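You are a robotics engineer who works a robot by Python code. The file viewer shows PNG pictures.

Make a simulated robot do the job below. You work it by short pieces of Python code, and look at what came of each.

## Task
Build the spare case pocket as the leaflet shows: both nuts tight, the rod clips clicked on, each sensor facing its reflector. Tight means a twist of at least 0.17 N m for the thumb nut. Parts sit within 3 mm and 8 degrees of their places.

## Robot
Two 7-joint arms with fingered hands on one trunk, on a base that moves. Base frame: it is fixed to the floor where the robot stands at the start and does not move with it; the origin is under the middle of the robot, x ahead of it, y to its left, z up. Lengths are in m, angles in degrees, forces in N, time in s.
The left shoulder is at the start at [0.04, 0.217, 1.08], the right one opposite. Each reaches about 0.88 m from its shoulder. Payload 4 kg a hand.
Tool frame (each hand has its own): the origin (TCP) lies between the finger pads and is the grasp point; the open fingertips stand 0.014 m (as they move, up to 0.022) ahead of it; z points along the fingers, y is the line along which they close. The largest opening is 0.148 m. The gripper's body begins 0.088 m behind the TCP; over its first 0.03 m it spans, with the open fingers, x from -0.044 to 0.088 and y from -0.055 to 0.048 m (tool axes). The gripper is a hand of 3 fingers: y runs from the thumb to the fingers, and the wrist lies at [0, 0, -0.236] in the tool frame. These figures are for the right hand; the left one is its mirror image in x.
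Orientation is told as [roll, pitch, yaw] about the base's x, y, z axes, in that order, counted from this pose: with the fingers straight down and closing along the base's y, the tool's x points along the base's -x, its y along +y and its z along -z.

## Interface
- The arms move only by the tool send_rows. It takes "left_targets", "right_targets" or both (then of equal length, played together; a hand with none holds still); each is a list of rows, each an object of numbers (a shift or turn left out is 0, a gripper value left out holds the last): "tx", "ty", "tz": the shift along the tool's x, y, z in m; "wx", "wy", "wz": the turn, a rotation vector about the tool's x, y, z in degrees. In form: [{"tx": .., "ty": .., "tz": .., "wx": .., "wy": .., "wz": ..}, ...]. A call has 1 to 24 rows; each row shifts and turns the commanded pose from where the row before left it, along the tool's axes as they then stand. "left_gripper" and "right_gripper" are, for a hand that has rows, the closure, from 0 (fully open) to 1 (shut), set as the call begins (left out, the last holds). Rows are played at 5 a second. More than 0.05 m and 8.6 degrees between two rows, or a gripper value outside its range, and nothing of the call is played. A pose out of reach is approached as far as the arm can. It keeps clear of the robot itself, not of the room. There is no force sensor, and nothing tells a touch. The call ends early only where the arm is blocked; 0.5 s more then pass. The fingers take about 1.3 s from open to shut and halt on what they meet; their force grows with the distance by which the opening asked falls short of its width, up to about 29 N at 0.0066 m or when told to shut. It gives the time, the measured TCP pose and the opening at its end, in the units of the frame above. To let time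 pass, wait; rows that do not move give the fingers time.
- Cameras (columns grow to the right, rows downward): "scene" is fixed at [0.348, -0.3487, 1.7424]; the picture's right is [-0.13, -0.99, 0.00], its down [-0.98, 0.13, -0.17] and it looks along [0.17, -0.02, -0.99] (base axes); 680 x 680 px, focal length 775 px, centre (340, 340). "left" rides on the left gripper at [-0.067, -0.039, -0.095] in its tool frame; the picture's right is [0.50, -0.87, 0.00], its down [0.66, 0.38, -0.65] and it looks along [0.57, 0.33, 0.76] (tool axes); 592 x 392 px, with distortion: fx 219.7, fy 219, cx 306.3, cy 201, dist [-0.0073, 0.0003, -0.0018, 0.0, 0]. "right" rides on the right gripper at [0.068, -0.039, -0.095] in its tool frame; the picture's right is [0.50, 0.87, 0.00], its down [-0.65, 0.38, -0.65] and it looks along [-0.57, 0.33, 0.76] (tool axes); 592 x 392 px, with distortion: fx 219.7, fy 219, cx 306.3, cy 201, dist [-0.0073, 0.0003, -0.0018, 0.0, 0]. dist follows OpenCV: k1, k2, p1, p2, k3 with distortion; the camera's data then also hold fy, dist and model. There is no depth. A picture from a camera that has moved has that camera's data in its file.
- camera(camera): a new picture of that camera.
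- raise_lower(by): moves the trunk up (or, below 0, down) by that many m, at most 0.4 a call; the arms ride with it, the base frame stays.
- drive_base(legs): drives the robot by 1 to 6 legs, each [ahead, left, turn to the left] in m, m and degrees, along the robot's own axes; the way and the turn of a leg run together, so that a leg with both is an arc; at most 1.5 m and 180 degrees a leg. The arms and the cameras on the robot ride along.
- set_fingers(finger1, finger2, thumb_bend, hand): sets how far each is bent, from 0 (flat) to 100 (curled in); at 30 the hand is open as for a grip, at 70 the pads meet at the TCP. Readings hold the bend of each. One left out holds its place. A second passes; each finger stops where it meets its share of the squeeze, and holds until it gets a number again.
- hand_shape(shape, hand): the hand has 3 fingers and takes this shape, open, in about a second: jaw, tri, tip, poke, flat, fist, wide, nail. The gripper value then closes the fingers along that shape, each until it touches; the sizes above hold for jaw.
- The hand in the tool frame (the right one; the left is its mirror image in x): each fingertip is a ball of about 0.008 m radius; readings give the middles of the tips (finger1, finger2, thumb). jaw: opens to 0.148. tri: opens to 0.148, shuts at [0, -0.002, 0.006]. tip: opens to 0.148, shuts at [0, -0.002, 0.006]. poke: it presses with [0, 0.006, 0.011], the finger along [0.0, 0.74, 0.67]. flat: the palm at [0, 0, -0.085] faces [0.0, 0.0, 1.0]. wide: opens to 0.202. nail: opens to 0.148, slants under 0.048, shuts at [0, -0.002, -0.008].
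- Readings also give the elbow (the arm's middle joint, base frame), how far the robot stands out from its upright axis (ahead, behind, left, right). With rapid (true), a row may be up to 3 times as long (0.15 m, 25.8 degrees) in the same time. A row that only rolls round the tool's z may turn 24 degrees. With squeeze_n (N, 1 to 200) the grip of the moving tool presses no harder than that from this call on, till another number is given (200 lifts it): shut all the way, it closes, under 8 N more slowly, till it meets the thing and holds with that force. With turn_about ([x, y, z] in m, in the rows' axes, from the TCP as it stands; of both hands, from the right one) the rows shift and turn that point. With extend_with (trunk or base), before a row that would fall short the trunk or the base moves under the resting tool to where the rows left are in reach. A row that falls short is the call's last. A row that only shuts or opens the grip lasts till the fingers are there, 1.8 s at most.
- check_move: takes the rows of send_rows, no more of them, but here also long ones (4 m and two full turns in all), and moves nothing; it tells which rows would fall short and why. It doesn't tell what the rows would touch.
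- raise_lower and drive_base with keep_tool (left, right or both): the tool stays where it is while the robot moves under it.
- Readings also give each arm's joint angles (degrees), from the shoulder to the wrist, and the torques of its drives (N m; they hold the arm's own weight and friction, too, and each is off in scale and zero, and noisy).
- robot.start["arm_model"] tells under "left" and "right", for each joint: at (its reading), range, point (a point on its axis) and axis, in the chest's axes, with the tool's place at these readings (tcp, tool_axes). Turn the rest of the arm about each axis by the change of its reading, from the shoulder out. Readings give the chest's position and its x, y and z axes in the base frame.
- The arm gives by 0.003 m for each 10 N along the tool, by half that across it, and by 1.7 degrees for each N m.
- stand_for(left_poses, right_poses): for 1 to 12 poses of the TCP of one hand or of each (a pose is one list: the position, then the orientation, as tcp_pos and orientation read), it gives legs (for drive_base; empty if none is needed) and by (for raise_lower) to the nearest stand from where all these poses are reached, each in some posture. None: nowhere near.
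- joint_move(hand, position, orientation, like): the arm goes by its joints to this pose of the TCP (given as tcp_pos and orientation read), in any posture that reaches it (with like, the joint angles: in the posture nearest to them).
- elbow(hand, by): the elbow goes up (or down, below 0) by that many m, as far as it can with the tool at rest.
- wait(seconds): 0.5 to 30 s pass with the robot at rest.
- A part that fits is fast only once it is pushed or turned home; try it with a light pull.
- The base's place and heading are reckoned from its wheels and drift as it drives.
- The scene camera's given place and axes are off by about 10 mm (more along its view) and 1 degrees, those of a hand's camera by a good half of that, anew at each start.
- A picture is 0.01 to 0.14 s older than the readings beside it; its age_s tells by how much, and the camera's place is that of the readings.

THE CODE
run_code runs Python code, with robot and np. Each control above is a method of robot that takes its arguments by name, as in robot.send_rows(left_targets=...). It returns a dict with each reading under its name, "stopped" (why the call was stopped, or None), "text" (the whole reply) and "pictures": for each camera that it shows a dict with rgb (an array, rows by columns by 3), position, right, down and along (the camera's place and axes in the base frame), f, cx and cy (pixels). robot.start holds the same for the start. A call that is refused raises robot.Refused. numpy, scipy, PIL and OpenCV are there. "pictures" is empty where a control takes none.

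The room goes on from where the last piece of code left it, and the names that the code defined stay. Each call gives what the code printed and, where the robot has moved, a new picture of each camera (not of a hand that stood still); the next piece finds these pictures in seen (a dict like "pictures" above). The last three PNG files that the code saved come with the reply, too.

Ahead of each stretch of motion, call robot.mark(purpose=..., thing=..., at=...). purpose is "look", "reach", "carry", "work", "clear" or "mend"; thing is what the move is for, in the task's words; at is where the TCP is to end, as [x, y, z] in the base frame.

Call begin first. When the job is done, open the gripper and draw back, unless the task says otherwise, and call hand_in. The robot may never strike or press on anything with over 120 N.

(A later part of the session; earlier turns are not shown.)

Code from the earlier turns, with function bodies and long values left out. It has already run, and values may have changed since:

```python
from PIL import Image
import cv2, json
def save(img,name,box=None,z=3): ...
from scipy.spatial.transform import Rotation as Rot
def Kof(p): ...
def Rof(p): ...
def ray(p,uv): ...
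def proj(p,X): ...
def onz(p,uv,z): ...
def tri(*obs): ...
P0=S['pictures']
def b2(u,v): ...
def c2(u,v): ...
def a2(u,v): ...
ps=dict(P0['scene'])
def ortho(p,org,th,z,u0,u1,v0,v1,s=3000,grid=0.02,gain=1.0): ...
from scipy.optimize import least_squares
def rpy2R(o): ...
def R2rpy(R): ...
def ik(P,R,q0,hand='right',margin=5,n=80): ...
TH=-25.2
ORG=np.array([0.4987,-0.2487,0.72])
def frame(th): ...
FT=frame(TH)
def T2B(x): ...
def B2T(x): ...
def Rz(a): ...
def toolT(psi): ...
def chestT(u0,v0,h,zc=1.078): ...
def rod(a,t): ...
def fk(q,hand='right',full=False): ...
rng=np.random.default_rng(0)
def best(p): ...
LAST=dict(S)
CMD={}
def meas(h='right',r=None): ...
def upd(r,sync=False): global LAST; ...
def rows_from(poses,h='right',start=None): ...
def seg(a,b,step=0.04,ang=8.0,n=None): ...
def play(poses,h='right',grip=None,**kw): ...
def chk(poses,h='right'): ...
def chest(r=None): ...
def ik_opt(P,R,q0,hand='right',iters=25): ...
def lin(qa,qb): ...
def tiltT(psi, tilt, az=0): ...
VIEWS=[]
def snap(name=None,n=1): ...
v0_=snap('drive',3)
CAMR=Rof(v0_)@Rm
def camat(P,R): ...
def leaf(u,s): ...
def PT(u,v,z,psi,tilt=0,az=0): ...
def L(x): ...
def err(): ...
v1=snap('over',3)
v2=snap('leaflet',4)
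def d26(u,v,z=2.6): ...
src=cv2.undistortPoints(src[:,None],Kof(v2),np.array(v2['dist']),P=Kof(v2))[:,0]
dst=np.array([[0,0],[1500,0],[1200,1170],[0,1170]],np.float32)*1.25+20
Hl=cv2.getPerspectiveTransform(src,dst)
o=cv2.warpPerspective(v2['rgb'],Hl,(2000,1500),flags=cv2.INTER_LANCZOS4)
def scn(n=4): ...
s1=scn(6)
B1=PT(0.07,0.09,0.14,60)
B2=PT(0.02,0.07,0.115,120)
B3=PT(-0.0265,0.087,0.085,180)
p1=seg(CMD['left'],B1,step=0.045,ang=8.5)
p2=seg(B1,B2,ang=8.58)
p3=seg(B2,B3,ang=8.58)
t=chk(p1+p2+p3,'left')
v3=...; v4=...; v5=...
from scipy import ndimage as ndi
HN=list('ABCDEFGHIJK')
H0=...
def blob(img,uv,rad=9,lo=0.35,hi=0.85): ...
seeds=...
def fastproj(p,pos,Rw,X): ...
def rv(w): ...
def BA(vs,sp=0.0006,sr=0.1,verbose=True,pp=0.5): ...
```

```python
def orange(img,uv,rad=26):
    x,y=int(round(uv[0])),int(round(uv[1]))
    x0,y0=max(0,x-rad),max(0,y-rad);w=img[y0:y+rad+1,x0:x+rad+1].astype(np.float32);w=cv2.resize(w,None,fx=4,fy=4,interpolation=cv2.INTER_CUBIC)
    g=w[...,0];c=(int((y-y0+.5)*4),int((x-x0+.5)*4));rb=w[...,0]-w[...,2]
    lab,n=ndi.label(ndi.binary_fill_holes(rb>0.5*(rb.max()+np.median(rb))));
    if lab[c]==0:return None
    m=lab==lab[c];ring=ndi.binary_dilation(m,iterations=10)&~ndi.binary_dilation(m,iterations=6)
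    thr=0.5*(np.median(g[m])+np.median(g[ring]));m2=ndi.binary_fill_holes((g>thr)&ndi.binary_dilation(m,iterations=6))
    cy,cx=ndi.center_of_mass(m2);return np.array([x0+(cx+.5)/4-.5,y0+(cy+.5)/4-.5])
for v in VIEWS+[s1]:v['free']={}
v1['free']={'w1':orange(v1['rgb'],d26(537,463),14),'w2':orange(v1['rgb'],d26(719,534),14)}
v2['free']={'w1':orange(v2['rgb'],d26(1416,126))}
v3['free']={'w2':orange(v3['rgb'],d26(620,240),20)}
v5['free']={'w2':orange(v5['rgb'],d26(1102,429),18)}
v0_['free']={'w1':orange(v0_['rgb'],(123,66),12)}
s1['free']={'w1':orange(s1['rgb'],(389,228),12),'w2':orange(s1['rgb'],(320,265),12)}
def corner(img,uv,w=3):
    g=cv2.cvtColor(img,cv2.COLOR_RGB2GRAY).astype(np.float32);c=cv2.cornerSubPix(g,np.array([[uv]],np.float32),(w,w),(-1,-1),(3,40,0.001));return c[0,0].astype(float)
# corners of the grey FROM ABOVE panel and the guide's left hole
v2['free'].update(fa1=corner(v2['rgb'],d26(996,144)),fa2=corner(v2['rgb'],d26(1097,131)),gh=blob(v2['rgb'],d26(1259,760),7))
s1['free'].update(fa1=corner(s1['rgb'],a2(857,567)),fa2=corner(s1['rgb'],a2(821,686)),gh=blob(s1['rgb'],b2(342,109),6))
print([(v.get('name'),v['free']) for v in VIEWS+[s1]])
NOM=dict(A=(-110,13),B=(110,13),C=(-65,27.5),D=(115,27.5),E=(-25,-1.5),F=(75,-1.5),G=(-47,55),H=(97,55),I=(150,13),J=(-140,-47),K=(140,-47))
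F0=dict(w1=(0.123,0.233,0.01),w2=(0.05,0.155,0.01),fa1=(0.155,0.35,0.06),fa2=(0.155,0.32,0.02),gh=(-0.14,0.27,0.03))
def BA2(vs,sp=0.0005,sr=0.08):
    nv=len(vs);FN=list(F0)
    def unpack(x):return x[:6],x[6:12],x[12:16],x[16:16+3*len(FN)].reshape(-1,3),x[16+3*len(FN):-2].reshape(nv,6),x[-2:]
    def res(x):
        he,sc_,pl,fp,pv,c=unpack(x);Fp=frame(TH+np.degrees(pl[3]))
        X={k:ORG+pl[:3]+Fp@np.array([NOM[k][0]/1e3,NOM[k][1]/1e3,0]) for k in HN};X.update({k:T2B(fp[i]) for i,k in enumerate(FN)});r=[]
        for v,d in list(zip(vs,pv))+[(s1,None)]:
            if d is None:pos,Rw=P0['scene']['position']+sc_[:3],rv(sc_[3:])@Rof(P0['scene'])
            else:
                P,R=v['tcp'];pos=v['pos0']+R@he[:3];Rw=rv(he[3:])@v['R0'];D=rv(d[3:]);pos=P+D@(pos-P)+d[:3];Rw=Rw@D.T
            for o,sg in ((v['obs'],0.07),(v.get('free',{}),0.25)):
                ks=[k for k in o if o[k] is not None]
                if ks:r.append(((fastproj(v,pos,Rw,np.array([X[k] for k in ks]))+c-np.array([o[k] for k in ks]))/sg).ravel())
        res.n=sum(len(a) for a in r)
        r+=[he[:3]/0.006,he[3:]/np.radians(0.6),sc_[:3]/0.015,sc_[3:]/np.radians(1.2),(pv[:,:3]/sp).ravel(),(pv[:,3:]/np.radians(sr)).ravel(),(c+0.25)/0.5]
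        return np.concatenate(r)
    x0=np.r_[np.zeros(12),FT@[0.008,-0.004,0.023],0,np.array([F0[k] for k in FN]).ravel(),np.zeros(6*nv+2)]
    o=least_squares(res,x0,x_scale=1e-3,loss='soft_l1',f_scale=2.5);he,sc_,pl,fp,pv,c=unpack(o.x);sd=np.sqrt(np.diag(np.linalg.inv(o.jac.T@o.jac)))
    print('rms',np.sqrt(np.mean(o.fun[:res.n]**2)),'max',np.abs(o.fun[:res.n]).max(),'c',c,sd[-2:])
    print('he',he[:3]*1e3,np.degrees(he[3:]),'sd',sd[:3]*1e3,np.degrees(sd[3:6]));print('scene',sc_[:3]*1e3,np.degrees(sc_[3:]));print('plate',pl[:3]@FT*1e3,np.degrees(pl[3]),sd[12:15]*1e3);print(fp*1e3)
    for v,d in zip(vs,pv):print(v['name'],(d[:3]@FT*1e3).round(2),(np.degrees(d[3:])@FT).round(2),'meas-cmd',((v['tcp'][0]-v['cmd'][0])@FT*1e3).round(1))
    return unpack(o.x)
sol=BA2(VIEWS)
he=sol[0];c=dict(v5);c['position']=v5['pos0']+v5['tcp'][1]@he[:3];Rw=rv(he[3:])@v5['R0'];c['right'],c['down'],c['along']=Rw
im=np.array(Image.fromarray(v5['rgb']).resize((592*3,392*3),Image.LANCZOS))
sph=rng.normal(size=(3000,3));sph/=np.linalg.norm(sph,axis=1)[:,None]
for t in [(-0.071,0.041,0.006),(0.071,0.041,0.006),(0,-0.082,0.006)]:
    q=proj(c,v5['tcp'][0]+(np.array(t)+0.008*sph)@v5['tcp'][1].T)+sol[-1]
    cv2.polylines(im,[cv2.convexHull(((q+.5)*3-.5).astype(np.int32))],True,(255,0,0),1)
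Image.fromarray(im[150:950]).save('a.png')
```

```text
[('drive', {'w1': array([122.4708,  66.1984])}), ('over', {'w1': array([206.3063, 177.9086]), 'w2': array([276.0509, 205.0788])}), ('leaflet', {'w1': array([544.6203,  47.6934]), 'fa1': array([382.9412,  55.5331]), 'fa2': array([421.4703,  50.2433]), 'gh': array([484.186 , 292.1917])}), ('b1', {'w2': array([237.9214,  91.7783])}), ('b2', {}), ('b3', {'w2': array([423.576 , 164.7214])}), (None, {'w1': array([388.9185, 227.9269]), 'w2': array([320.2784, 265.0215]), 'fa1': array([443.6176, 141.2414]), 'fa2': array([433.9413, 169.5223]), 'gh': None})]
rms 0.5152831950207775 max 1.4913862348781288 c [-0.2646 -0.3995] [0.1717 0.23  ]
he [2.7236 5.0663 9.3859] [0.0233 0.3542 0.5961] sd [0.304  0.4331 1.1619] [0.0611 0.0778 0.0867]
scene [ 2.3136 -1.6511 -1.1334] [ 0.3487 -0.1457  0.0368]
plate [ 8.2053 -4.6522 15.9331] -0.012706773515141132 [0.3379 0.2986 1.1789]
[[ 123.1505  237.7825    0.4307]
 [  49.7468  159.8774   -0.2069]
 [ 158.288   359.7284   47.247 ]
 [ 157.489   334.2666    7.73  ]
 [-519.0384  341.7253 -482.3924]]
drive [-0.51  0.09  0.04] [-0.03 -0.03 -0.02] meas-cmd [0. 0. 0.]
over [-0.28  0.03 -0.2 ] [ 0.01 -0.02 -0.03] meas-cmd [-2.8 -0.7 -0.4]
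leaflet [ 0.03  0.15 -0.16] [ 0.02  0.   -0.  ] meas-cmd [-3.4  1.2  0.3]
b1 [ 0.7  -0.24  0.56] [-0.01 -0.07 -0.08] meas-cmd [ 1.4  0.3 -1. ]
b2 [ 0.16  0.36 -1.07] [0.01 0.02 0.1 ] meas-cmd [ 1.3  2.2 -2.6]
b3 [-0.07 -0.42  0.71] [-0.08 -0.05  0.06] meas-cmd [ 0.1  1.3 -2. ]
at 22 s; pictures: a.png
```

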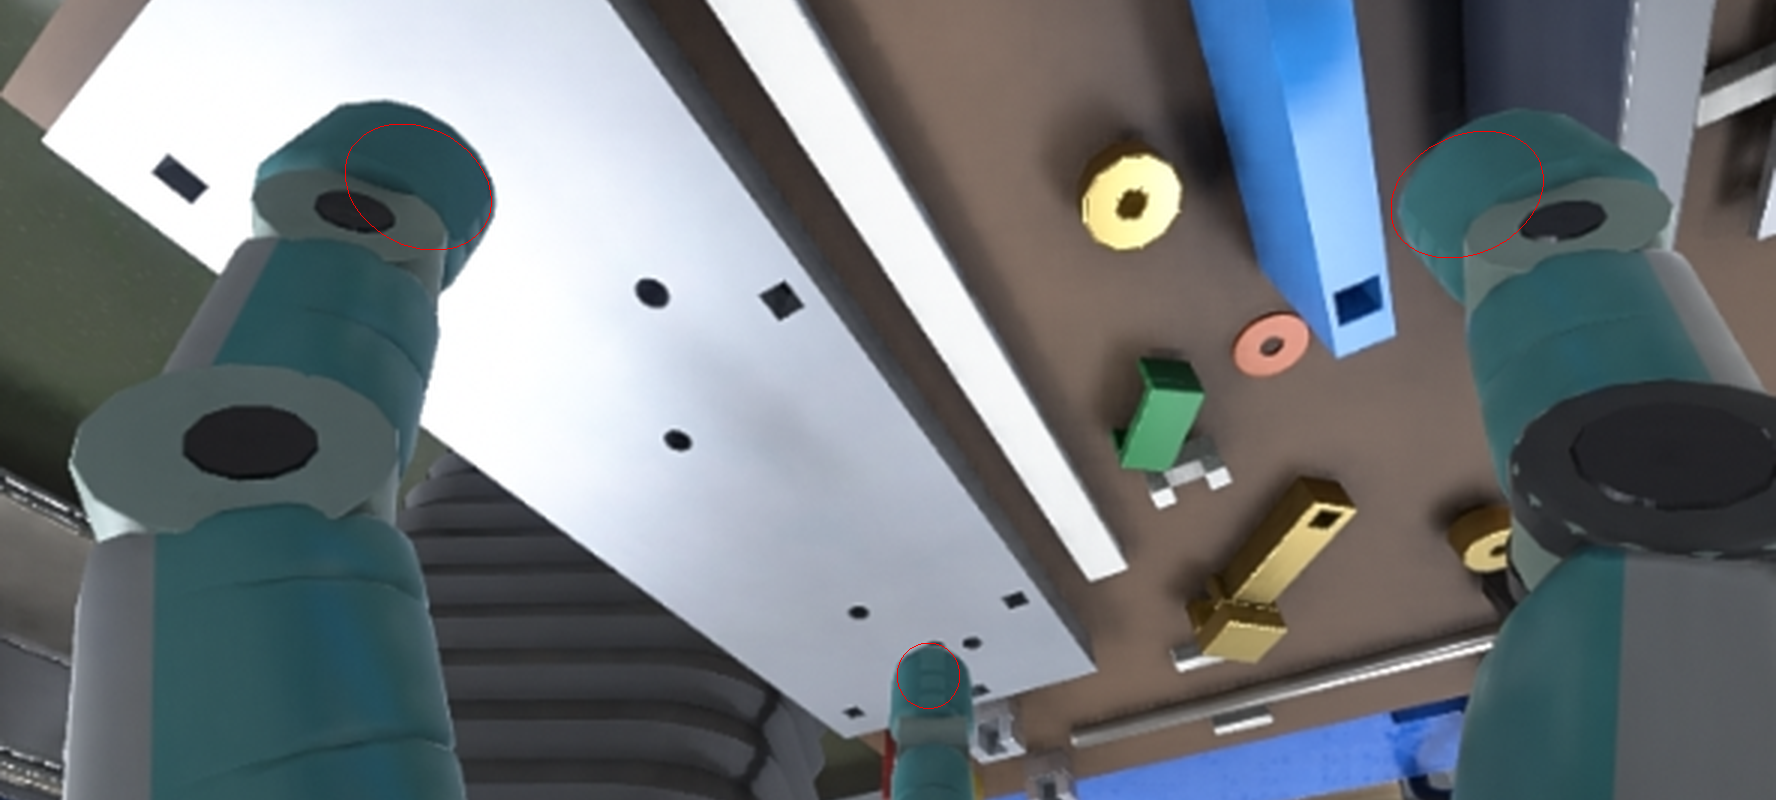

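```python
he,sc_,plp,fp,pv,cpx=sol
ORG=ORG+plp[:3];TH=TH+np.degrees(plp[3]);FT=frame(TH);print(ORG,TH)
def setcam(v,pos,Rw):
    v['position']=pos;v['right'],v['down'],v['along']=Rw
def cal(v,d=np.zeros(6)):
    P,R=v['tcp'];pos=v['pos0']+R@he[:3];Rw=rv(he[3:])@v['R0'];D=rv(d[3:]);setcam(v,P+D@(pos-P)+d[:3],Rw@D.T)
    v['cx']=306.3+cpx[0];v['cy']=201+cpx[1];v['d']=d;v['true']=(P+d[:3],D@R);return v
for v,d in zip(VIEWS,pv):cal(v,d)
def calscene(p):
    setcam(p,P0['scene']['position']+sc_[:3],rv(sc_[3:])@Rof(P0['scene']));p['cx']=340+cpx[0];p['cy']=340+cpx[1];return p
calscene(s1);calscene(ps)
def tT(*obs):
    X,e=tri(*obs);return (B2T(X)*1e3).round(1),np.abs(np.array(e)).max()
def oz(p,uv,z):return (B2T(onz(p,uv,ORG[2]+z/1e3))*1e3).round(1)
D=d26
print('strip RB',tT((v1,D(799,412)),(v3,D(887,158)),(v4,D(1124,255)),(v5,D(976,623))))
print('strip RF',tT((v1,D(830,405)),(v3,D(924,184)),(v4,D(1110,306)),(v5,D(944,633))))
print('strip LB',tT((v1,D(890,710)),(v3,D(617,629))));print('strip LF',tT((v1,D(909,709)),(v3,D(643,637))))
print('plate RB',tT((v1,D(843,313)),(v3,D(1081,58)),(v5,D(948,710))),'LB',tT((v1,D(926,711)),(v3,D(666,650))),'LF',tT((v4,D(454,607)),(v5,D(38,251))),'RF',tT((v4,D(1108,611)),(v1,D(1176,229))))
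print('blue hole R',tT((v3,D(529,362)),(v5,D(1176,389)),(v1,D(719,631))),'L',tT((v3,D(462,606)),(s1,b2(269,302))))
print('nut2',tT((v3,D(615,427)),(v4,D(664,78)),(v5,D(980,307))),'nut1',tT((v1,D(531,398)),(s1,b2(941,429))))
print('pusher hole',tT((v3,D(692,16)),(v5,D(1149,578)),(v1,D(669,449))))
print('guide hole R',tT((v3,D(235,6)),(v1,D(537,567)),(s1,b2(758,233))))
print('flange top R',tT((v3,D(100,168)),(v1,D(545,663)),(s1,b2(667,151))))
print('dark top RB',tT((v3,D(361,74)),(s1,b2(750,318))),'RF',tT((v3,D(410,97)),(s1,b2(741,343))))
print('red top',tT((v1,D(1176,143)),(v3,D(1482,190)),(v4,D(1210,628))))
Image.fromarray(np.vstack([ortho(v,ORG,TH,ORG[2]-0.004,-0.19,0.14,0.055,0.115,s=5000,grid=0.01) for v in (v3,v4,v5,s1)])).save('a.png')
```

```text
[ 0.491  -0.2541  0.7359] -25.21270677351514
strip RB (array([112.2,  95.9, -10.4]), np.float64(0.7))
strip RF (array([112.6,  80.6, -10.1]), np.float64(1.0))
strip LB (array([-168.5,   93.8,  -10.4]), np.float64(0.2))
strip LF (array([-161.5,   78.6,   -5.4]), np.float64(0.1))
plate RB (array([159.4,  64.4,  -0.6]), np.float64(0.5)) LB (array([-153.1,   65.4,    3.7]), np.float64(0.3)) LF (array([-159.6,  -64.1,    0.4]), np.float64(0.4)) RF (array([159.6, -63.8,   0.5]), np.float64(0.2))
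blue hole R (array([  3.6, 173. ,  26.1]), np.float64(0.3)) L (array([-140.7,  171.4,   27.2]), np.float64(0.0))
nut2 (array([-25.9, 140.4,  -2. ]), np.float64(0.7)) nut1 (array([156.4, 215.3,  -2.2]), np.float64(0.2))
pusher hole (array([112.1, 164.6,  -4.7]), np.float64(0.4))
guide hole R (array([ 49.5, 279.6,  -8. ]), np.float64(1.6))
flange top R (array([  3.3, 289.3,  29.1]), np.float64(0.9))
dark top RB (array([ 61.8, 229.1,  26.2]), np.float64(0.6)) RF (array([ 61.5, 218.7,  22.7]), np.float64(0.4))
red top (array([193.6, -51.1,  20. ]), np.float64(1.3))
at 22 s; pictures: a.png
```

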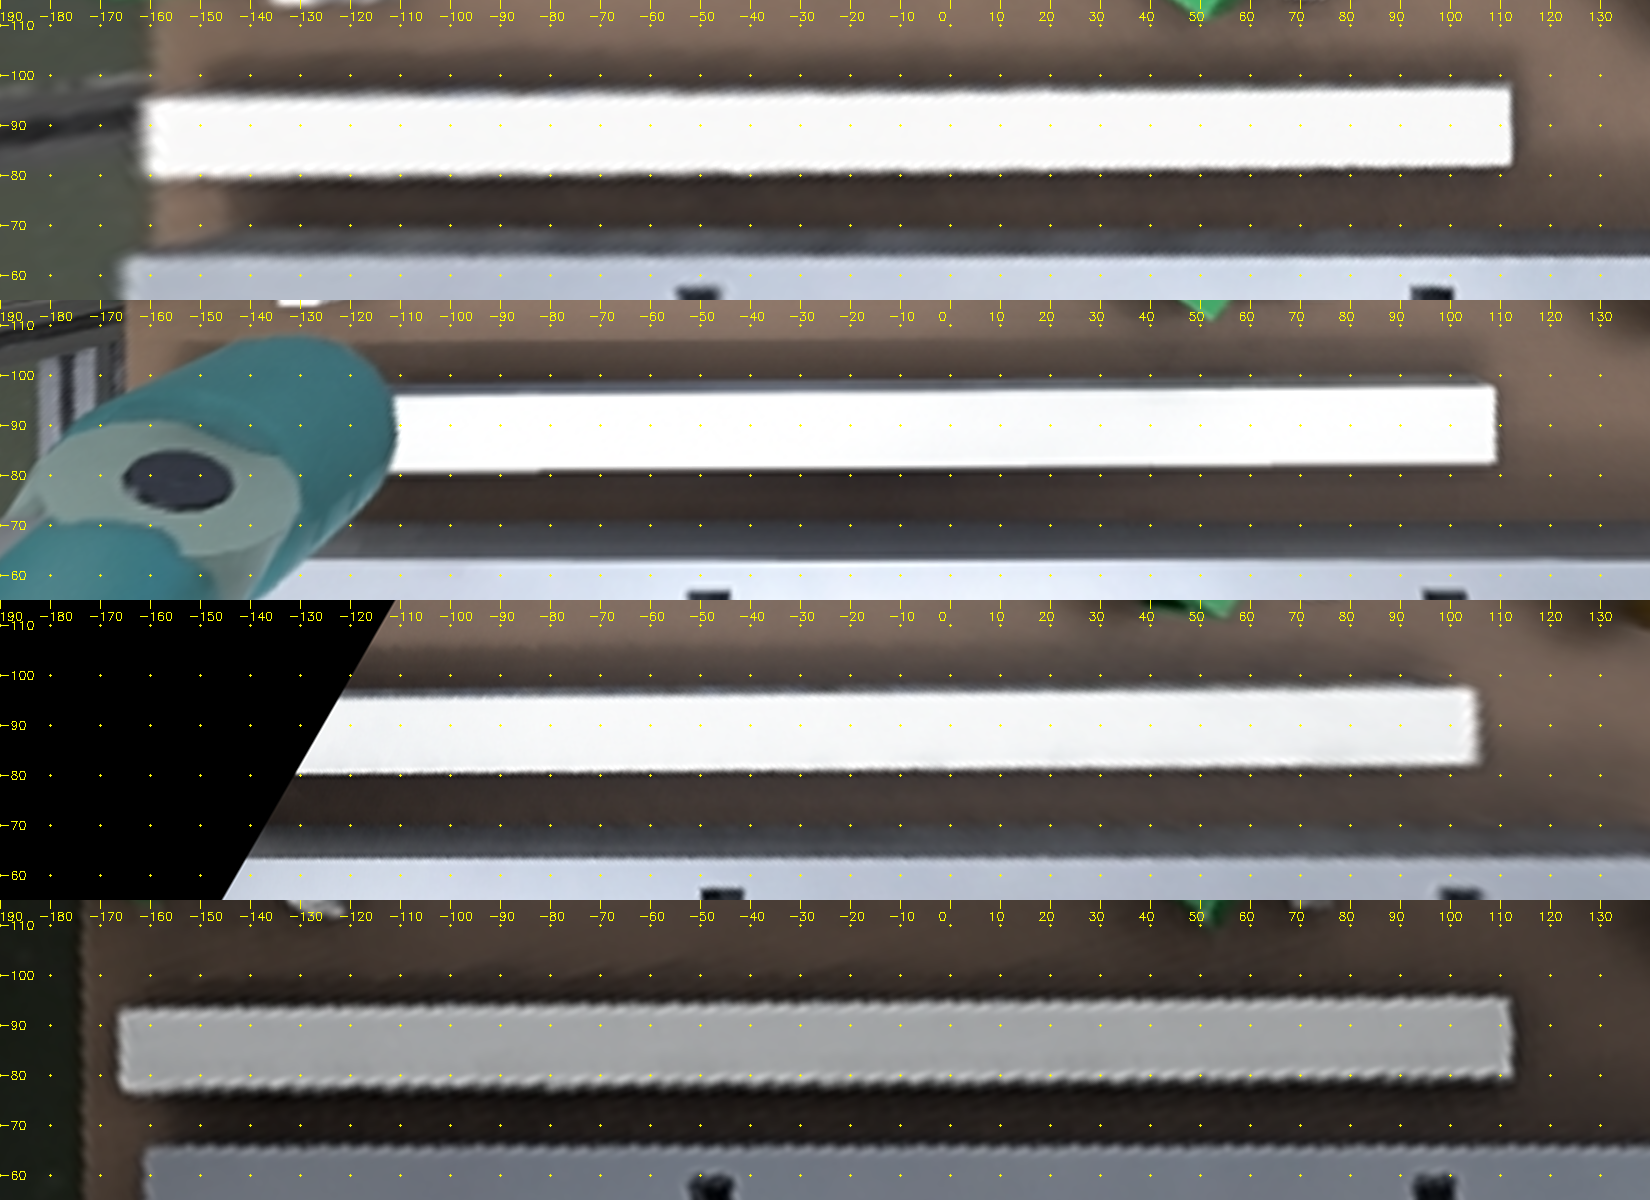

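```python
def show():
    print('shape',LAST['left_shape'],'w',LAST['left_width'],'bend',LAST['left_bend'],'tips',(np.array(LAST['left_fingertips'])*1e3).round(1).tolist())
def HOLES():return {k:T2B([NOM[k][0]/1e3,NOM[k][1]/1e3,0]) for k in HN}
def teal(img):
    f=img.astype(float);return (f[...,1]-f[...,0]>18)&(f[...,2]-f[...,0]>18)&(np.abs(f[...,1]-f[...,2])<0.22*f[...,1]+4)
def locate(v,use=None,verbose=True,sp=0.0005,sr=0.08,rad=None):
    # refine the hand's true pose from the plate's holes seen in this picture
    cal(v);X=HOLES();obs={};tm=ndi.binary_dilation(teal(v['rgb']),iterations=2)
    for k in (use or HN):
        Xc=Rof(v)@(X[k]-v['position'])
        if Xc[2]<0.03:continue
        uv=proj(v,X[k]);r_=int(np.clip(0.0065*220/Xc[2]*np.linalg.norm(Xc)/Xc[2]+4,6,26))
        if not(0<=uv[0]<592 and 0<=uv[1]<392):continue
        b=blob(v['rgb'],uv,r_)
        if b is None or np.linalg.norm(b-uv)>(rad or 1.5+0.002*220/Xc[2]):continue
        rr=max(2,int(0.005*220/Xc[2]));x,y=int(b[0]),int(b[1])
        if tm[max(0,y-rr):y+rr+1,max(0,x-rr):x+rr+1].mean()>0.15:continue
        obs[k]=b
    v['obs']=obs
    if obs:
        ks=list(obs)
        def res(d):
            cal(v,d);return np.r_[((fastproj(v,v['position'],Rof(v),np.array([X[k] for k in ks]))-np.array([obs[k] for k in ks]))/0.1).ravel(),d[:3]/sp,d[3:]/np.radians(sr)]
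        o=least_squares(res,np.zeros(6),x_scale=1e-3,loss='soft_l1',f_scale=2);cal(v,o.x)
        if verbose:print(v['name'],'holes',{k:round(float(np.hypot(*o.fun[2*i:2*i+2]))*.1,2) for i,k in enumerate(ks)},'d',(o.x[:3]@FT*1e3).round(2),(np.degrees(o.x[3:])@FT).round(2))
    elif verbose:print(v['name'],'no holes')
    return v
def overlay(v,polys=(),box=None,z=3,name='a.png',tips=False,pts=()):
    box=box or (0,0,v['rgb'].shape[1],v['rgb'].shape[0]);im=Image.fromarray(v['rgb']).crop(box);im=np.array(im.resize((int(im.width*z),int(im.height*z)),Image.LANCZOS))
    f=lambda q:(((np.atleast_2d(q)-box[:2]+.5)*z-.5)*16).astype(np.int32)
    for pl in polys:
        pl=np.array(pl);pl=np.vstack([np.linspace(a,b,12) for a,b in zip(pl[:-1],pl[1:])]);X=ORG+pl/1e3@FT.T
        X=X[((X-v['position'])@Rof(v)[2])>0.02]
        if len(X)>1:cv2.polylines(im,[f(proj(v,X))],False,(255,0,255),1,cv2.LINE_AA,4)
    for p_ in pts:cv2.circle(im,tuple(f(proj(v,T2B(np.array(p_)/1e3)))[0].tolist()),40,(255,255,0),-1,cv2.LINE_AA,4)
    if tips:
        P,R=v['true']
        for t in v['tips']:cv2.polylines(im,[cv2.convexHull(f(proj(v,P+(t+0.008*sph)@R.T)))],True,(255,0,0),1,cv2.LINE_AA,4)
    if name:Image.fromarray(im).save(name)
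    return im
r=upd(robot.hand_shape(shape='nail',hand='left'));show()
play(seg(CMD['left'],PT(-0.028,0.087,0.03,180.45),n=6),'left',grip=0.78);err();show()
v6=locate(snap('nail',3));overlay(v6,tips=True,z=2.6)
```

```text
shape nail w 0.1476 bend [30.0, 30.0, 30.0] tips [[-71.1, 40.9, 6.7], [70.3, 41.5, 7.0], [0.1, -82.1, 5.9]]
tcpT [-28.   88.9  27.5] meas-cmd [ 0.   1.9 -2.5] rot [-0.1  -0.    0.06] w 0.0499 q [77.8, 84.3, -106.5, 110.9, -123.4, 75.4, 36.6] chest [0.0002, -0.2934, 1.1509] t 24.5
shape nail w 0.0499 bend [64.0, 63.0, 46.0] tips [[-24.1, 14.3, -7.5], [24.3, 14.2, -7.7], [0.3, -36.8, -1.2]]
nail holes {'A': 0.04, 'E': 0.09, 'F': 0.05, 'H': 0.01, 'K': 0.01} d [ 0.32 -0.84 -0.2 ] [ 0.   -0.03  0.03]
at 25 s; pictures: scene, left, a.png
```

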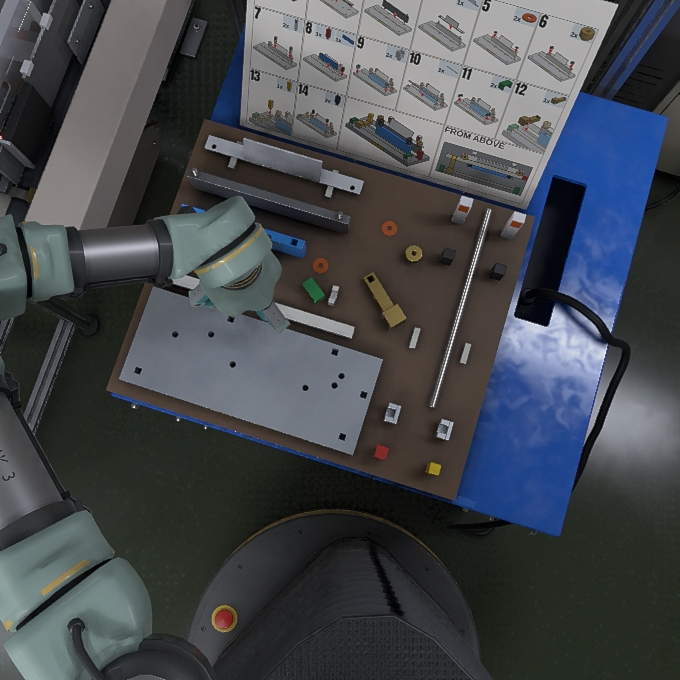

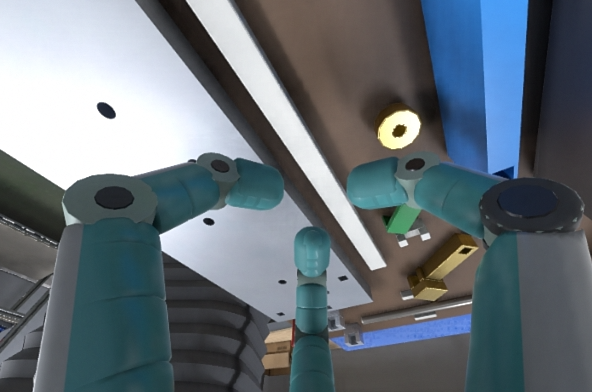

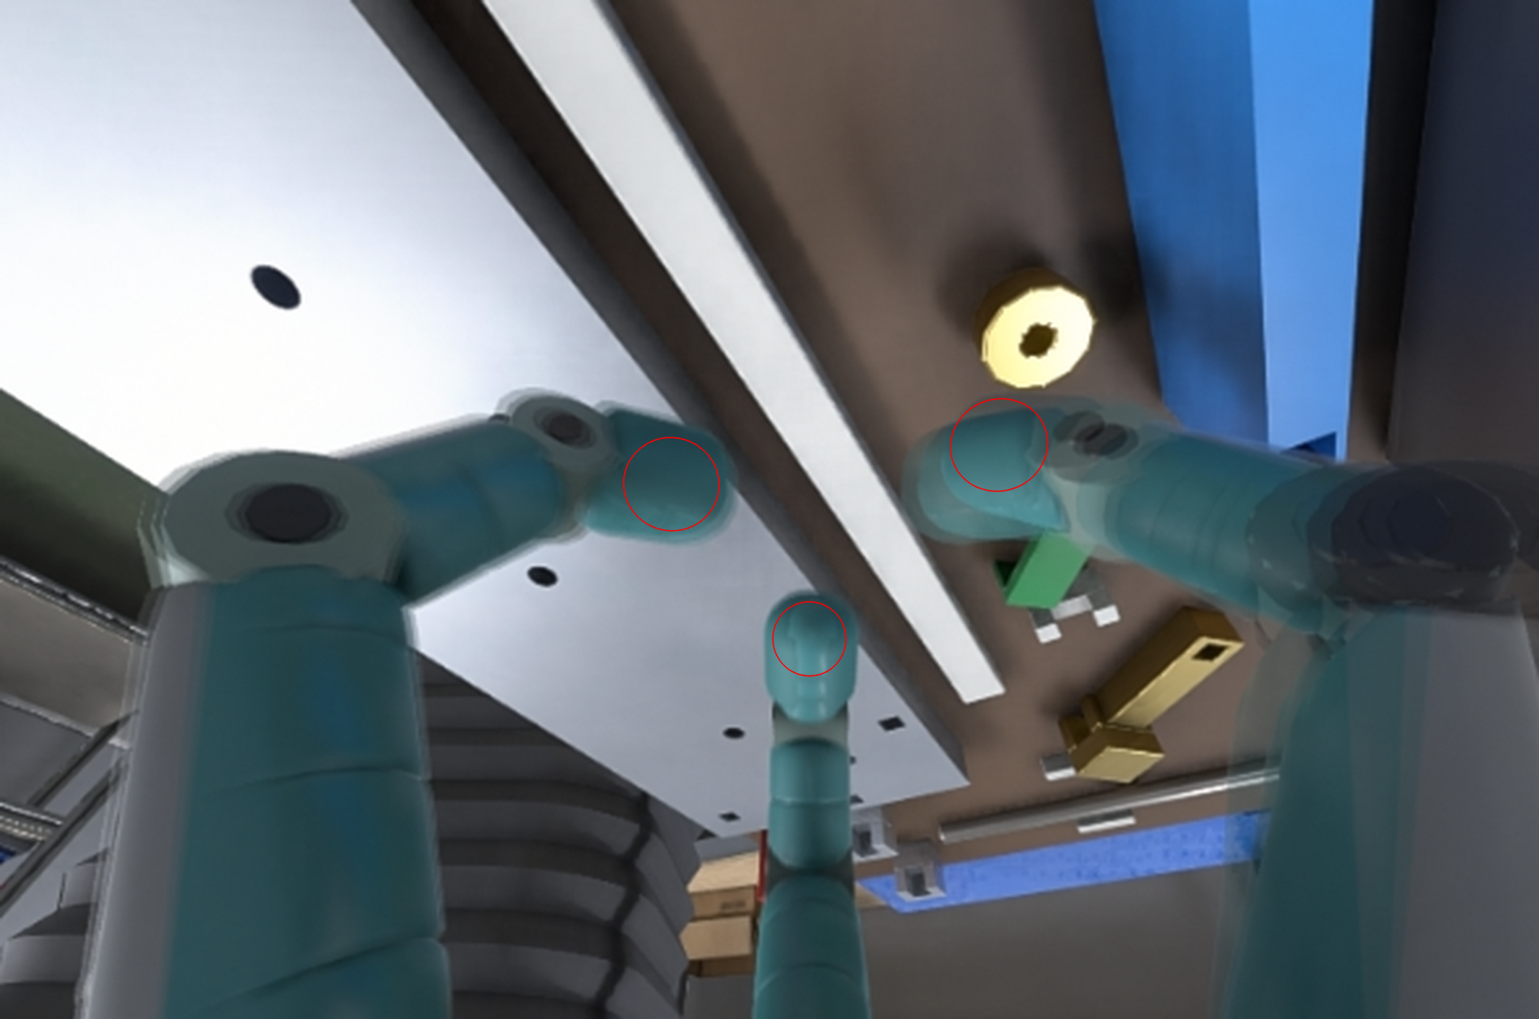

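```python
v7=locate(snap('nail2',3))
def toolray(v,uv):
    P,R=v['true'];return R.T@(v['position']-P),R.T@ray(v,uv)
def fing(v,uv,off,which=0):
    o,d=toolray(v,uv)
    e,n=[(np.array([-.866,.5,0]),np.array([-.5,-.866,0])),(np.array([0,-1.,0]),np.array([-1.,0,0]))][which]
    X=o+d*(off-o@n)/(d@n);return np.round([X@e*1e3,X[2]*1e3],1)
for off in (0.008,0.010):
    print('off',off,'open DIP',fing(v5,D(307,313),off),'PIP',fing(v5,D(217,513),off),'| nail DIP',fing(v7,(217,164),off),'PIP',fing(v7,(113,197),off))
    print('   thumb open DIP',fing(v5,D(1353,320),off,1),'| nail DIP',fing(v7,(415,164),off,1))
save(v7['rgb'],'a.png',(50,120,400,330),4.5)
s2=calscene(scn(2));save(s2['rgb'],'b.png',(160,180,340,360),6)
```

```text
nail2 holes {'A': 0.04, 'E': 0.07, 'F': 0.03, 'H': 0.02, 'K': 0.04} d [ 0.45 -0.76 -0.35] [-0.   -0.03  0.03]
off 0.008 open DIP [ 78.  -15.1] PIP [ 66.5 -47. ] | nail DIP [ 46.3 -16.1] PIP [ 62.8 -45.4]
   thumb open DIP [ 79.2 -16.4] | nail DIP [ 47.4 -15.8]
off 0.01 open DIP [ 76.5 -17.7] PIP [ 65.5 -48.5] | nail DIP [ 46.  -18.6] PIP [ 61.9 -46.9]
   thumb open DIP [ 77.6 -18.9] | nail DIP [ 46.9 -18.3]
at 25 s; pictures: a.png, b.png
```

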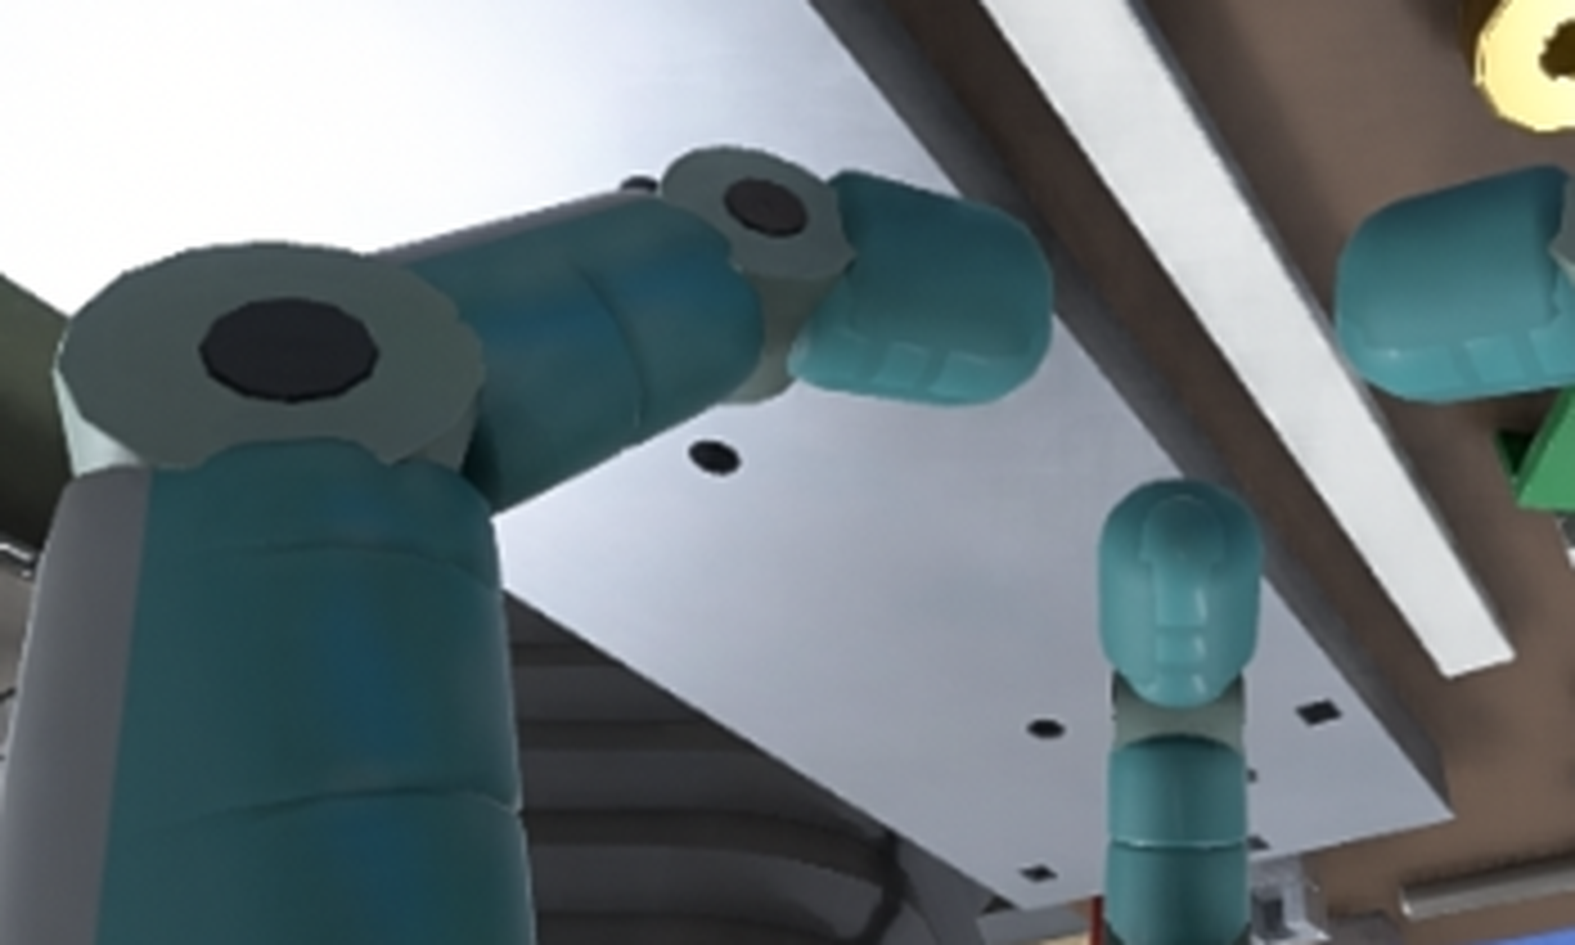

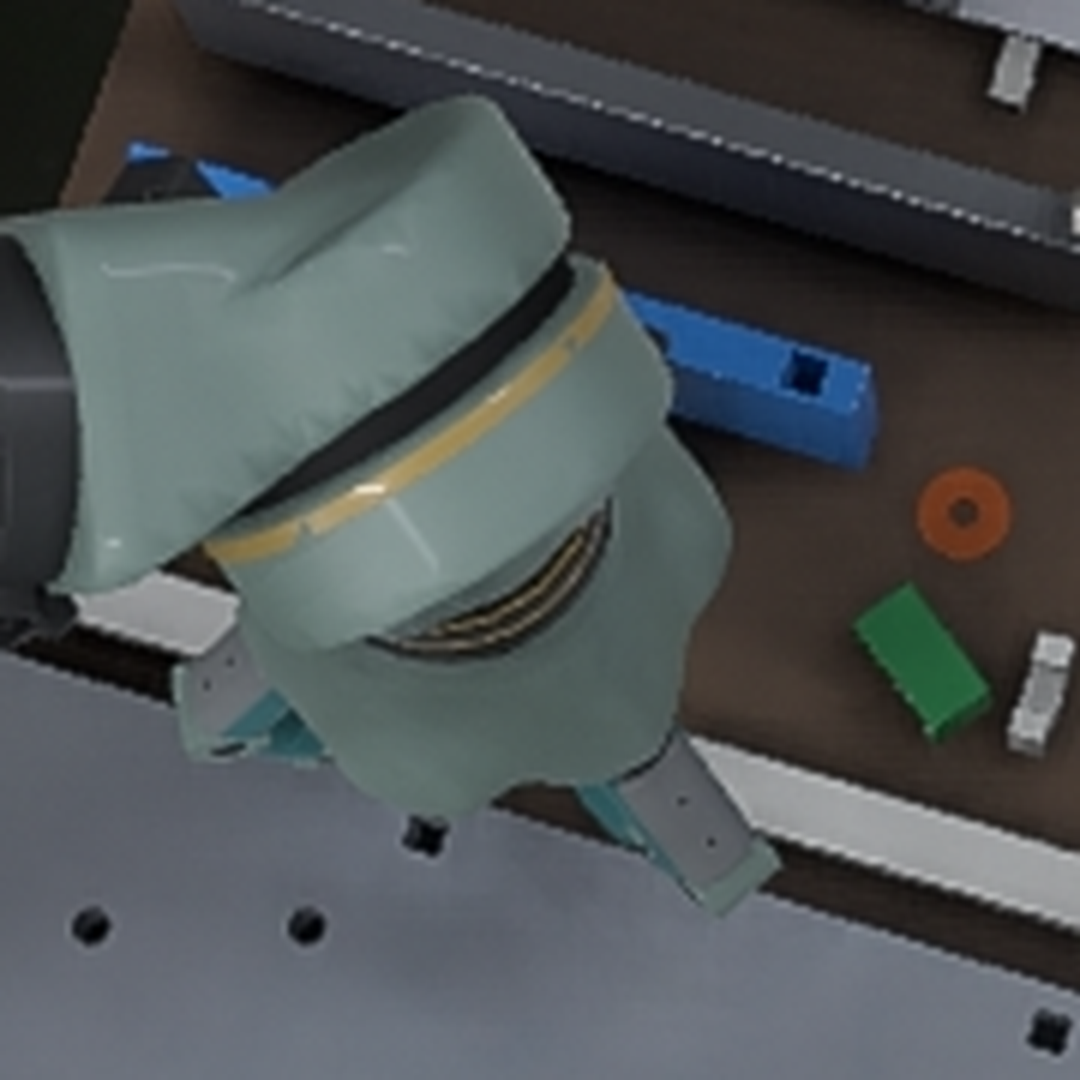

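```python
robot.mark(purpose='reach',thing='white strip',at=L(T2B([-0.028,0.082,0.0])))
play(seg(CMD['left'],PT(-0.028,0.087,0.062,180.45),n=2),'left')
upd(robot.hand_shape(shape='jaw',hand='left'));show()
play([CMD['left']]*3+seg(CMD['left'],PT(-0.028,0.089,0.03,180.45),n=5),'left',grip=0.77);err();show()
v8=locate(snap('jaw',1));overlay(v8,tips=True,z=2.6)
```

```text
shape jaw w 0.1422 bend [31.0, 31.0, 32.0] tips [[-68.7, 40.5, 6.8], [69.7, 40.2, 6.9], [-0.6, -79.1, 5.2]]
tcpT [-27.   89.   28.1] meas-cmd [ 1.  -0.  -1.9] rot [-0.2  -0.    0.06] w 0.0335 q [76.8, 84.2, -105.1, 110.5, -123.3, 75.7, 36.1] chest [0.0003, -0.2934, 1.1509] t 31.1
shape jaw w 0.0335 bend [61.0, 61.0, 61.0] tips [[-21.6, 13.0, 5.9], [20.8, 12.6, 5.4], [0.3, -24.8, 5.3]]
jaw holes {'A': 0.02, 'F': 0.13, 'H': 0.07, 'K': 0.07} d [ 1.29 -0.03 -1.49] [-0.01  0.03  0.03]
at 31 s; pictures: scene, a.png
```

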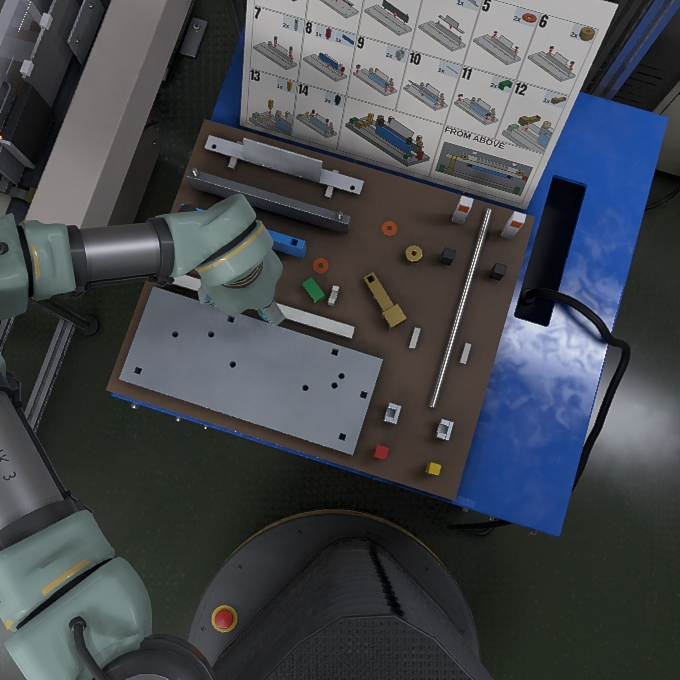

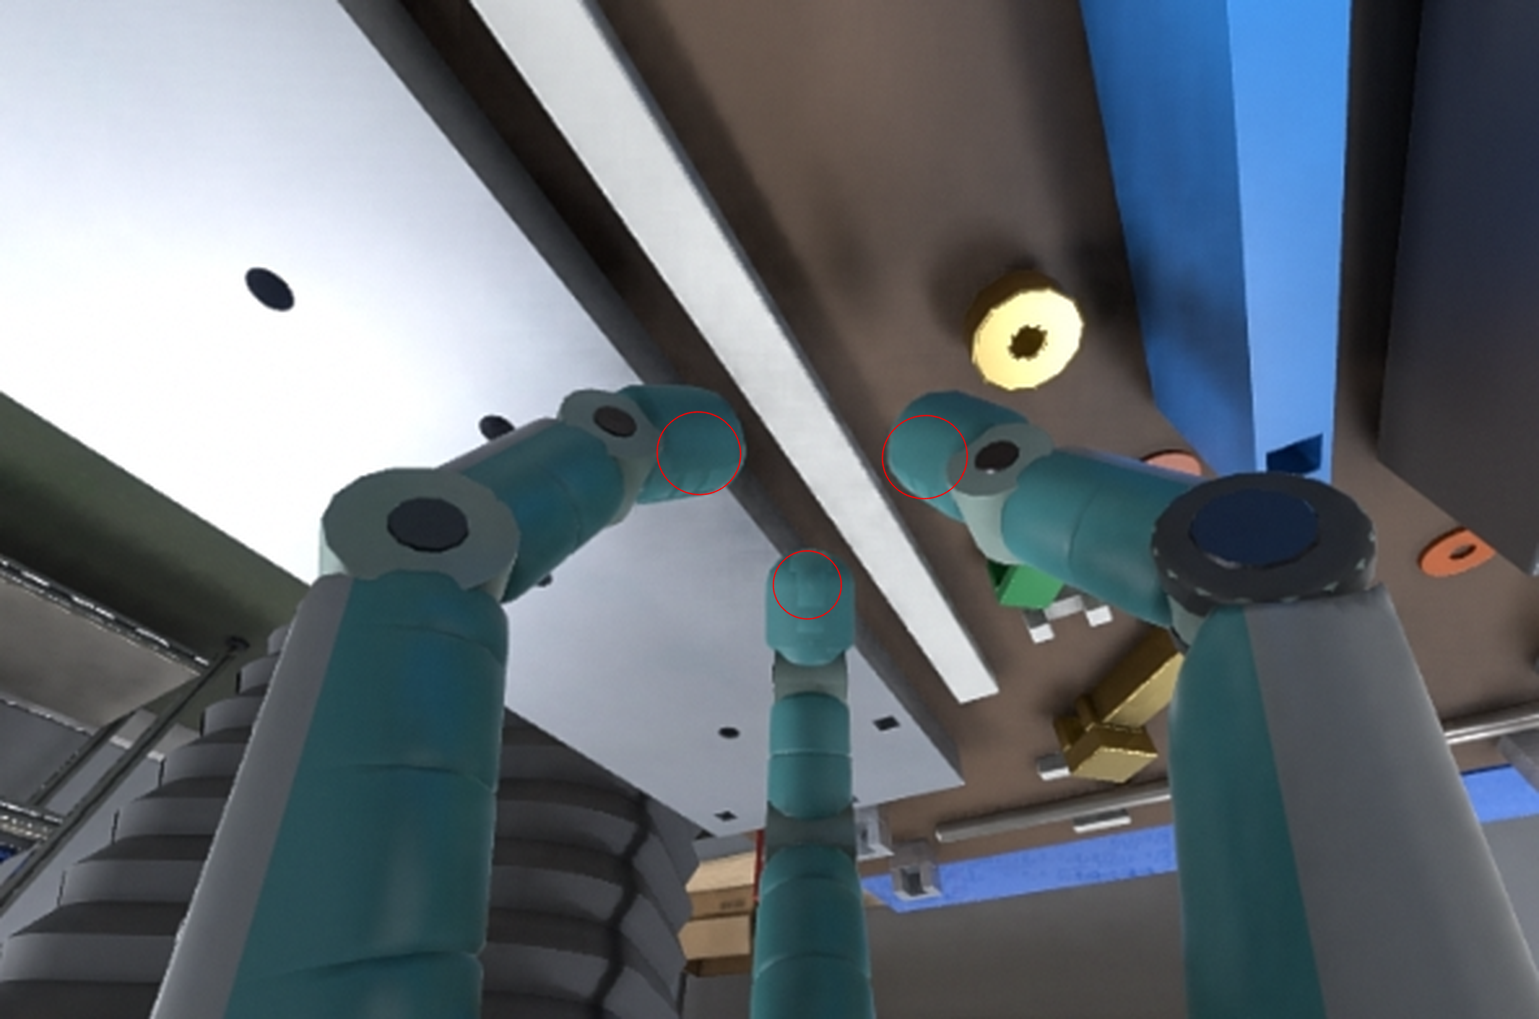

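```python
for v in VIEWS:
    P,R=v['tcp'];print(v['name'],(R.T@(v['pos0']-P)*1e3).round(2),np.degrees(Rot.from_matrix((v['R0']@R)@CAMR.T).as_rotvec()).round(2),'age',v['age_s'],'true-cmd',((v['true'][0]-v['cmd'][0])@FT*1e3).round(1))
v9=locate(snap('jaw2',2));print((v9['pos0']-v8['pos0'])*1e3)
for k in v8['obs']:print(k,v9['obs'].get(k,0)-v8['obs'][k])
# forward kinematics against the readings
for v in VIEWS:
    p,r=fk(v['q'],'left');pcv,Rcv=v['chest'];print(v['name'],'fk-meas',((pcv+Rcv@p-v['tcp'][0])@FT*1e3).round(1),'d',(v['d'][:3]@FT*1e3).round(1))
print(LAST['text'])
```

```text
drive [-67.61 -38.85 -94.8 ] [0. 0. 0.] age 0.036 true-cmd [-0.5  0.1  0. ]
over [-68.19 -39.16 -93.89] [ 0.21 -0.14  0.03] age 0.024 true-cmd [-3.1 -0.7 -0.6]
leaflet [-68.64 -39.93 -94.01] [-0.01 -0.08  0.05] age 0.035 true-cmd [-3.4  1.4  0.1]
b1 [-68.47 -37.58 -94.18] [ 0.13 -0.16  0.09] age 0.036 true-cmd [ 2.   0.  -0.4]
b2 [-67.56 -38.89 -96.38] [ 0.14  0.06 -0.02] age 0.034 true-cmd [ 1.4  2.6 -3.7]
b3 [-66.63 -39.63 -94.4 ] [-0.04 -0.09 -0.05] age 0.049 true-cmd [ 0.   0.8 -1.3]
nail [-66.89 -39.73 -95.37] [-0.06  0.07 -0.03] age 0.023 true-cmd [ 0.4  1.  -2.7]
nail2 [-67.07 -39.65 -95.57] [-0.04  0.08 -0.05] age 0.016 true-cmd [ 0.5  1.1 -2.9]
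jaw [-68.56 -40.56 -96.44] [-0.03 -0.04 -0.1 ] age 0.021 true-cmd [ 2.3 -0.1 -3.4]
jaw2 holes {'A': 0.02, 'F': 0.12, 'H': 0.07, 'K': 0.07} d [ 1.29 -0.03 -1.49] [-0.01  0.03  0.03]
[0. 0. 0.]
A [0.003  0.0032]
F [0.0113 0.0017]
H [-0.0095 -0.0001]
K [0.0013 0.0023]
drive fk-meas [-5.1 -1.5  0.9] d [-0.5  0.1  0. ]
over fk-meas [-2.5 -3.9  0.5] d [-0.3  0.  -0.2]
leaflet fk-meas [-2.4 -4.1  0.9] d [ 0.   0.2 -0.2]
b1 fk-meas [-4.1 -1.4  2.6] d [ 0.7 -0.2  0.6]
b2 fk-meas [-4.1 -2.1  3.4] d [ 0.2  0.4 -1.1]
b3 fk-meas [-3.2 -1.8  2.4] d [-0.1 -0.4  0.7]
nail fk-meas [-2.6 -3.1  1.9] d [ 0.3 -0.8 -0.2]
nail2 fk-meas [-2.6 -3.1  1.9] d [ 0.4 -0.8 -0.4]
jaw fk-meas [-3.4 -0.6  2.3] d [ 1.3 -0.  -1.5]
jaw2 fk-meas [-3.4 -0.6  2.3] d [ 1.3 -0.  -1.5]
time: 31.1
left_tcp_pos: [0.583, -0.2676, 0.764]
left_orientation: [0.2, 0.0, 65.3]
left_width: 0.0335
left_shape: jaw
left_bend: [61.0, 61.0, 61.0]
left_fingertips: [[-0.0216, 0.013, 0.0059], [0.0208, 0.0126, 0.0054], [0.0003, -0.0248, 0.0053]]
left_joint angles: [76.8, 84.2, -105.1, 110.5, -123.3, 75.7, 36.1]
left_joint torques: [9.08, 1.61, 1.67, 1.44, 0.09, -0.28, 0.15]
left_elbow: [0.5194, -0.025, 1.1249]
right_tcp_pos: [-0.3717, -0.777, 1.0681]
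right_orientation: [0.5, 0.4, 163.1]
right_width: 0.1479
right_shape: jaw
right_bend: [30.0, 30.0, 30.0]
right_fingertips: [[0.0714, 0.0408, 0.0058], [-0.0708, 0.0408, 0.0065], [0.0001, -0.0823, 0.0067]]
right_joint angles: [96.8, 27.6, 62.7, 111.5, 19.1, 143.1, 34.5]
right_joint torques: [10.07, -1.74, -6.4, -1.41, -0.05, 0.05, 0.12]
right_elbow: [-0.1189, -0.8181, 1.2018]
left joints allow a turn about the tool's z of: [210.0, -130.0]
trunk travel left (down, up): [-0.322, 0.184]
robot x, y, heading: [0.0011, -0.2886, -52.7]
stands out: [0.423, 0.276, 0.643, 0.674]
chest position: [0.0003, -0.2934, 1.1509]
chest axes: [[0.6031, -0.7977, -0.0031], [0.7977, 0.6031, -0.0003], [0.0021, -0.0023, 1.0]]
at 31 s; pictures: none, as the robot has not moved
```

```python
CAMt=np.array([-0.0675,-0.039,-0.095])
ez=np.array([0.866,0.5,0]);al=np.cos(np.radians(40.85))*np.array([0,0,1.])+np.sin(np.radians(40.85))*ez;rt=np.array([0.5,-0.866,0]);CAMRn=np.array([rt,np.cross(al,rt),al])
print(np.degrees(Rot.from_matrix(CAMR@CAMRn.T).as_rotvec()))
Ms=Rot.from_matrix(np.array([v['R0']@v['tcp'][1] for v in VIEWS])).mean().as_matrix();print(np.degrees(Rot.from_matrix(Ms@CAMRn.T).as_rotvec()))
u_,s_,vt_=np.linalg.svd(CAMRn);CAMRn=u_@vt_
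def fixtcp(v):
    v.setdefault('read',v['tcp']);R=v['R0'].T@CAMRn;v['tcp']=(v['pos0']-R@CAMt,R)
_snap=snap
def snap(name=None,n=1):
    v=_snap(name,n);fixtcp(v);return cal(v)
for v in VIEWS:
    fixtcp(v);cal(v,v['d'])
    print(v['name'],'true-cmd',((v['true'][0]-v['cmd'][0])@FT*1e3).round(1),'rot',(np.degrees(Rot.from_matrix(v['true'][1]@v['cmd'][1].T).as_rotvec())@FT).round(2),'true-read',((v['true'][0]-v['read'][0])@FT*1e3).round(1))
overlay(v9,tips=True,z=5,box=(190,120,430,280))
```

```text
[-0.0619  0.0641  0.0065]
[-0.0337  0.0291 -0.0115]
drive true-cmd [-0.6  0.4 -0.2] rot [ 0.05 -0.05 -0.06] true-read [-0.6  0.4 -0.2]
over true-cmd [-2.6 -0.7 -1.5] rot [-0.03 -0.09 -0.06] true-read [ 0.2 -0.  -1.1]
leaflet true-cmd [-1.6  1.1 -0.5] rot [-0.03 -0.2  -0.07] true-read [ 1.8 -0.1 -0.8]
b1 true-cmd [ 1.3  1.4 -1.2] rot [ 0.16 -0.25 -0.14] true-read [-0.   1.1 -0.2]
b2 true-cmd [ 1.   2.5 -2.2] rot [-0.06 -0.11 -0.19] true-read [-0.2  0.2  0.4]
b3 true-cmd [ 0.8  1.6 -2. ] rot [ 0.01  0.01 -0.05] true-read [ 0.7  0.3 -0. ]
nail true-cmd [ 0.7  1.6 -2.5] rot [-0.11  0.11 -0.02] true-read [ 0.6 -0.2  0. ]
nail2 true-cmd [ 0.6  1.6 -2.5] rot [-0.12  0.1  -0.03] true-read [ 0.6 -0.3  0.1]
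jaw true-cmd [ 1.1  1.5 -2.1] rot [-0.13  0.09  0.01] true-read [ 0.1  1.6 -0.2]
jaw2 true-cmd [ 1.1  1.5 -2.1] rot [-0.13  0.09  0.01] true-read [ 0.1  1.6 -0.2]
at 31 s; pictures: a.png
```

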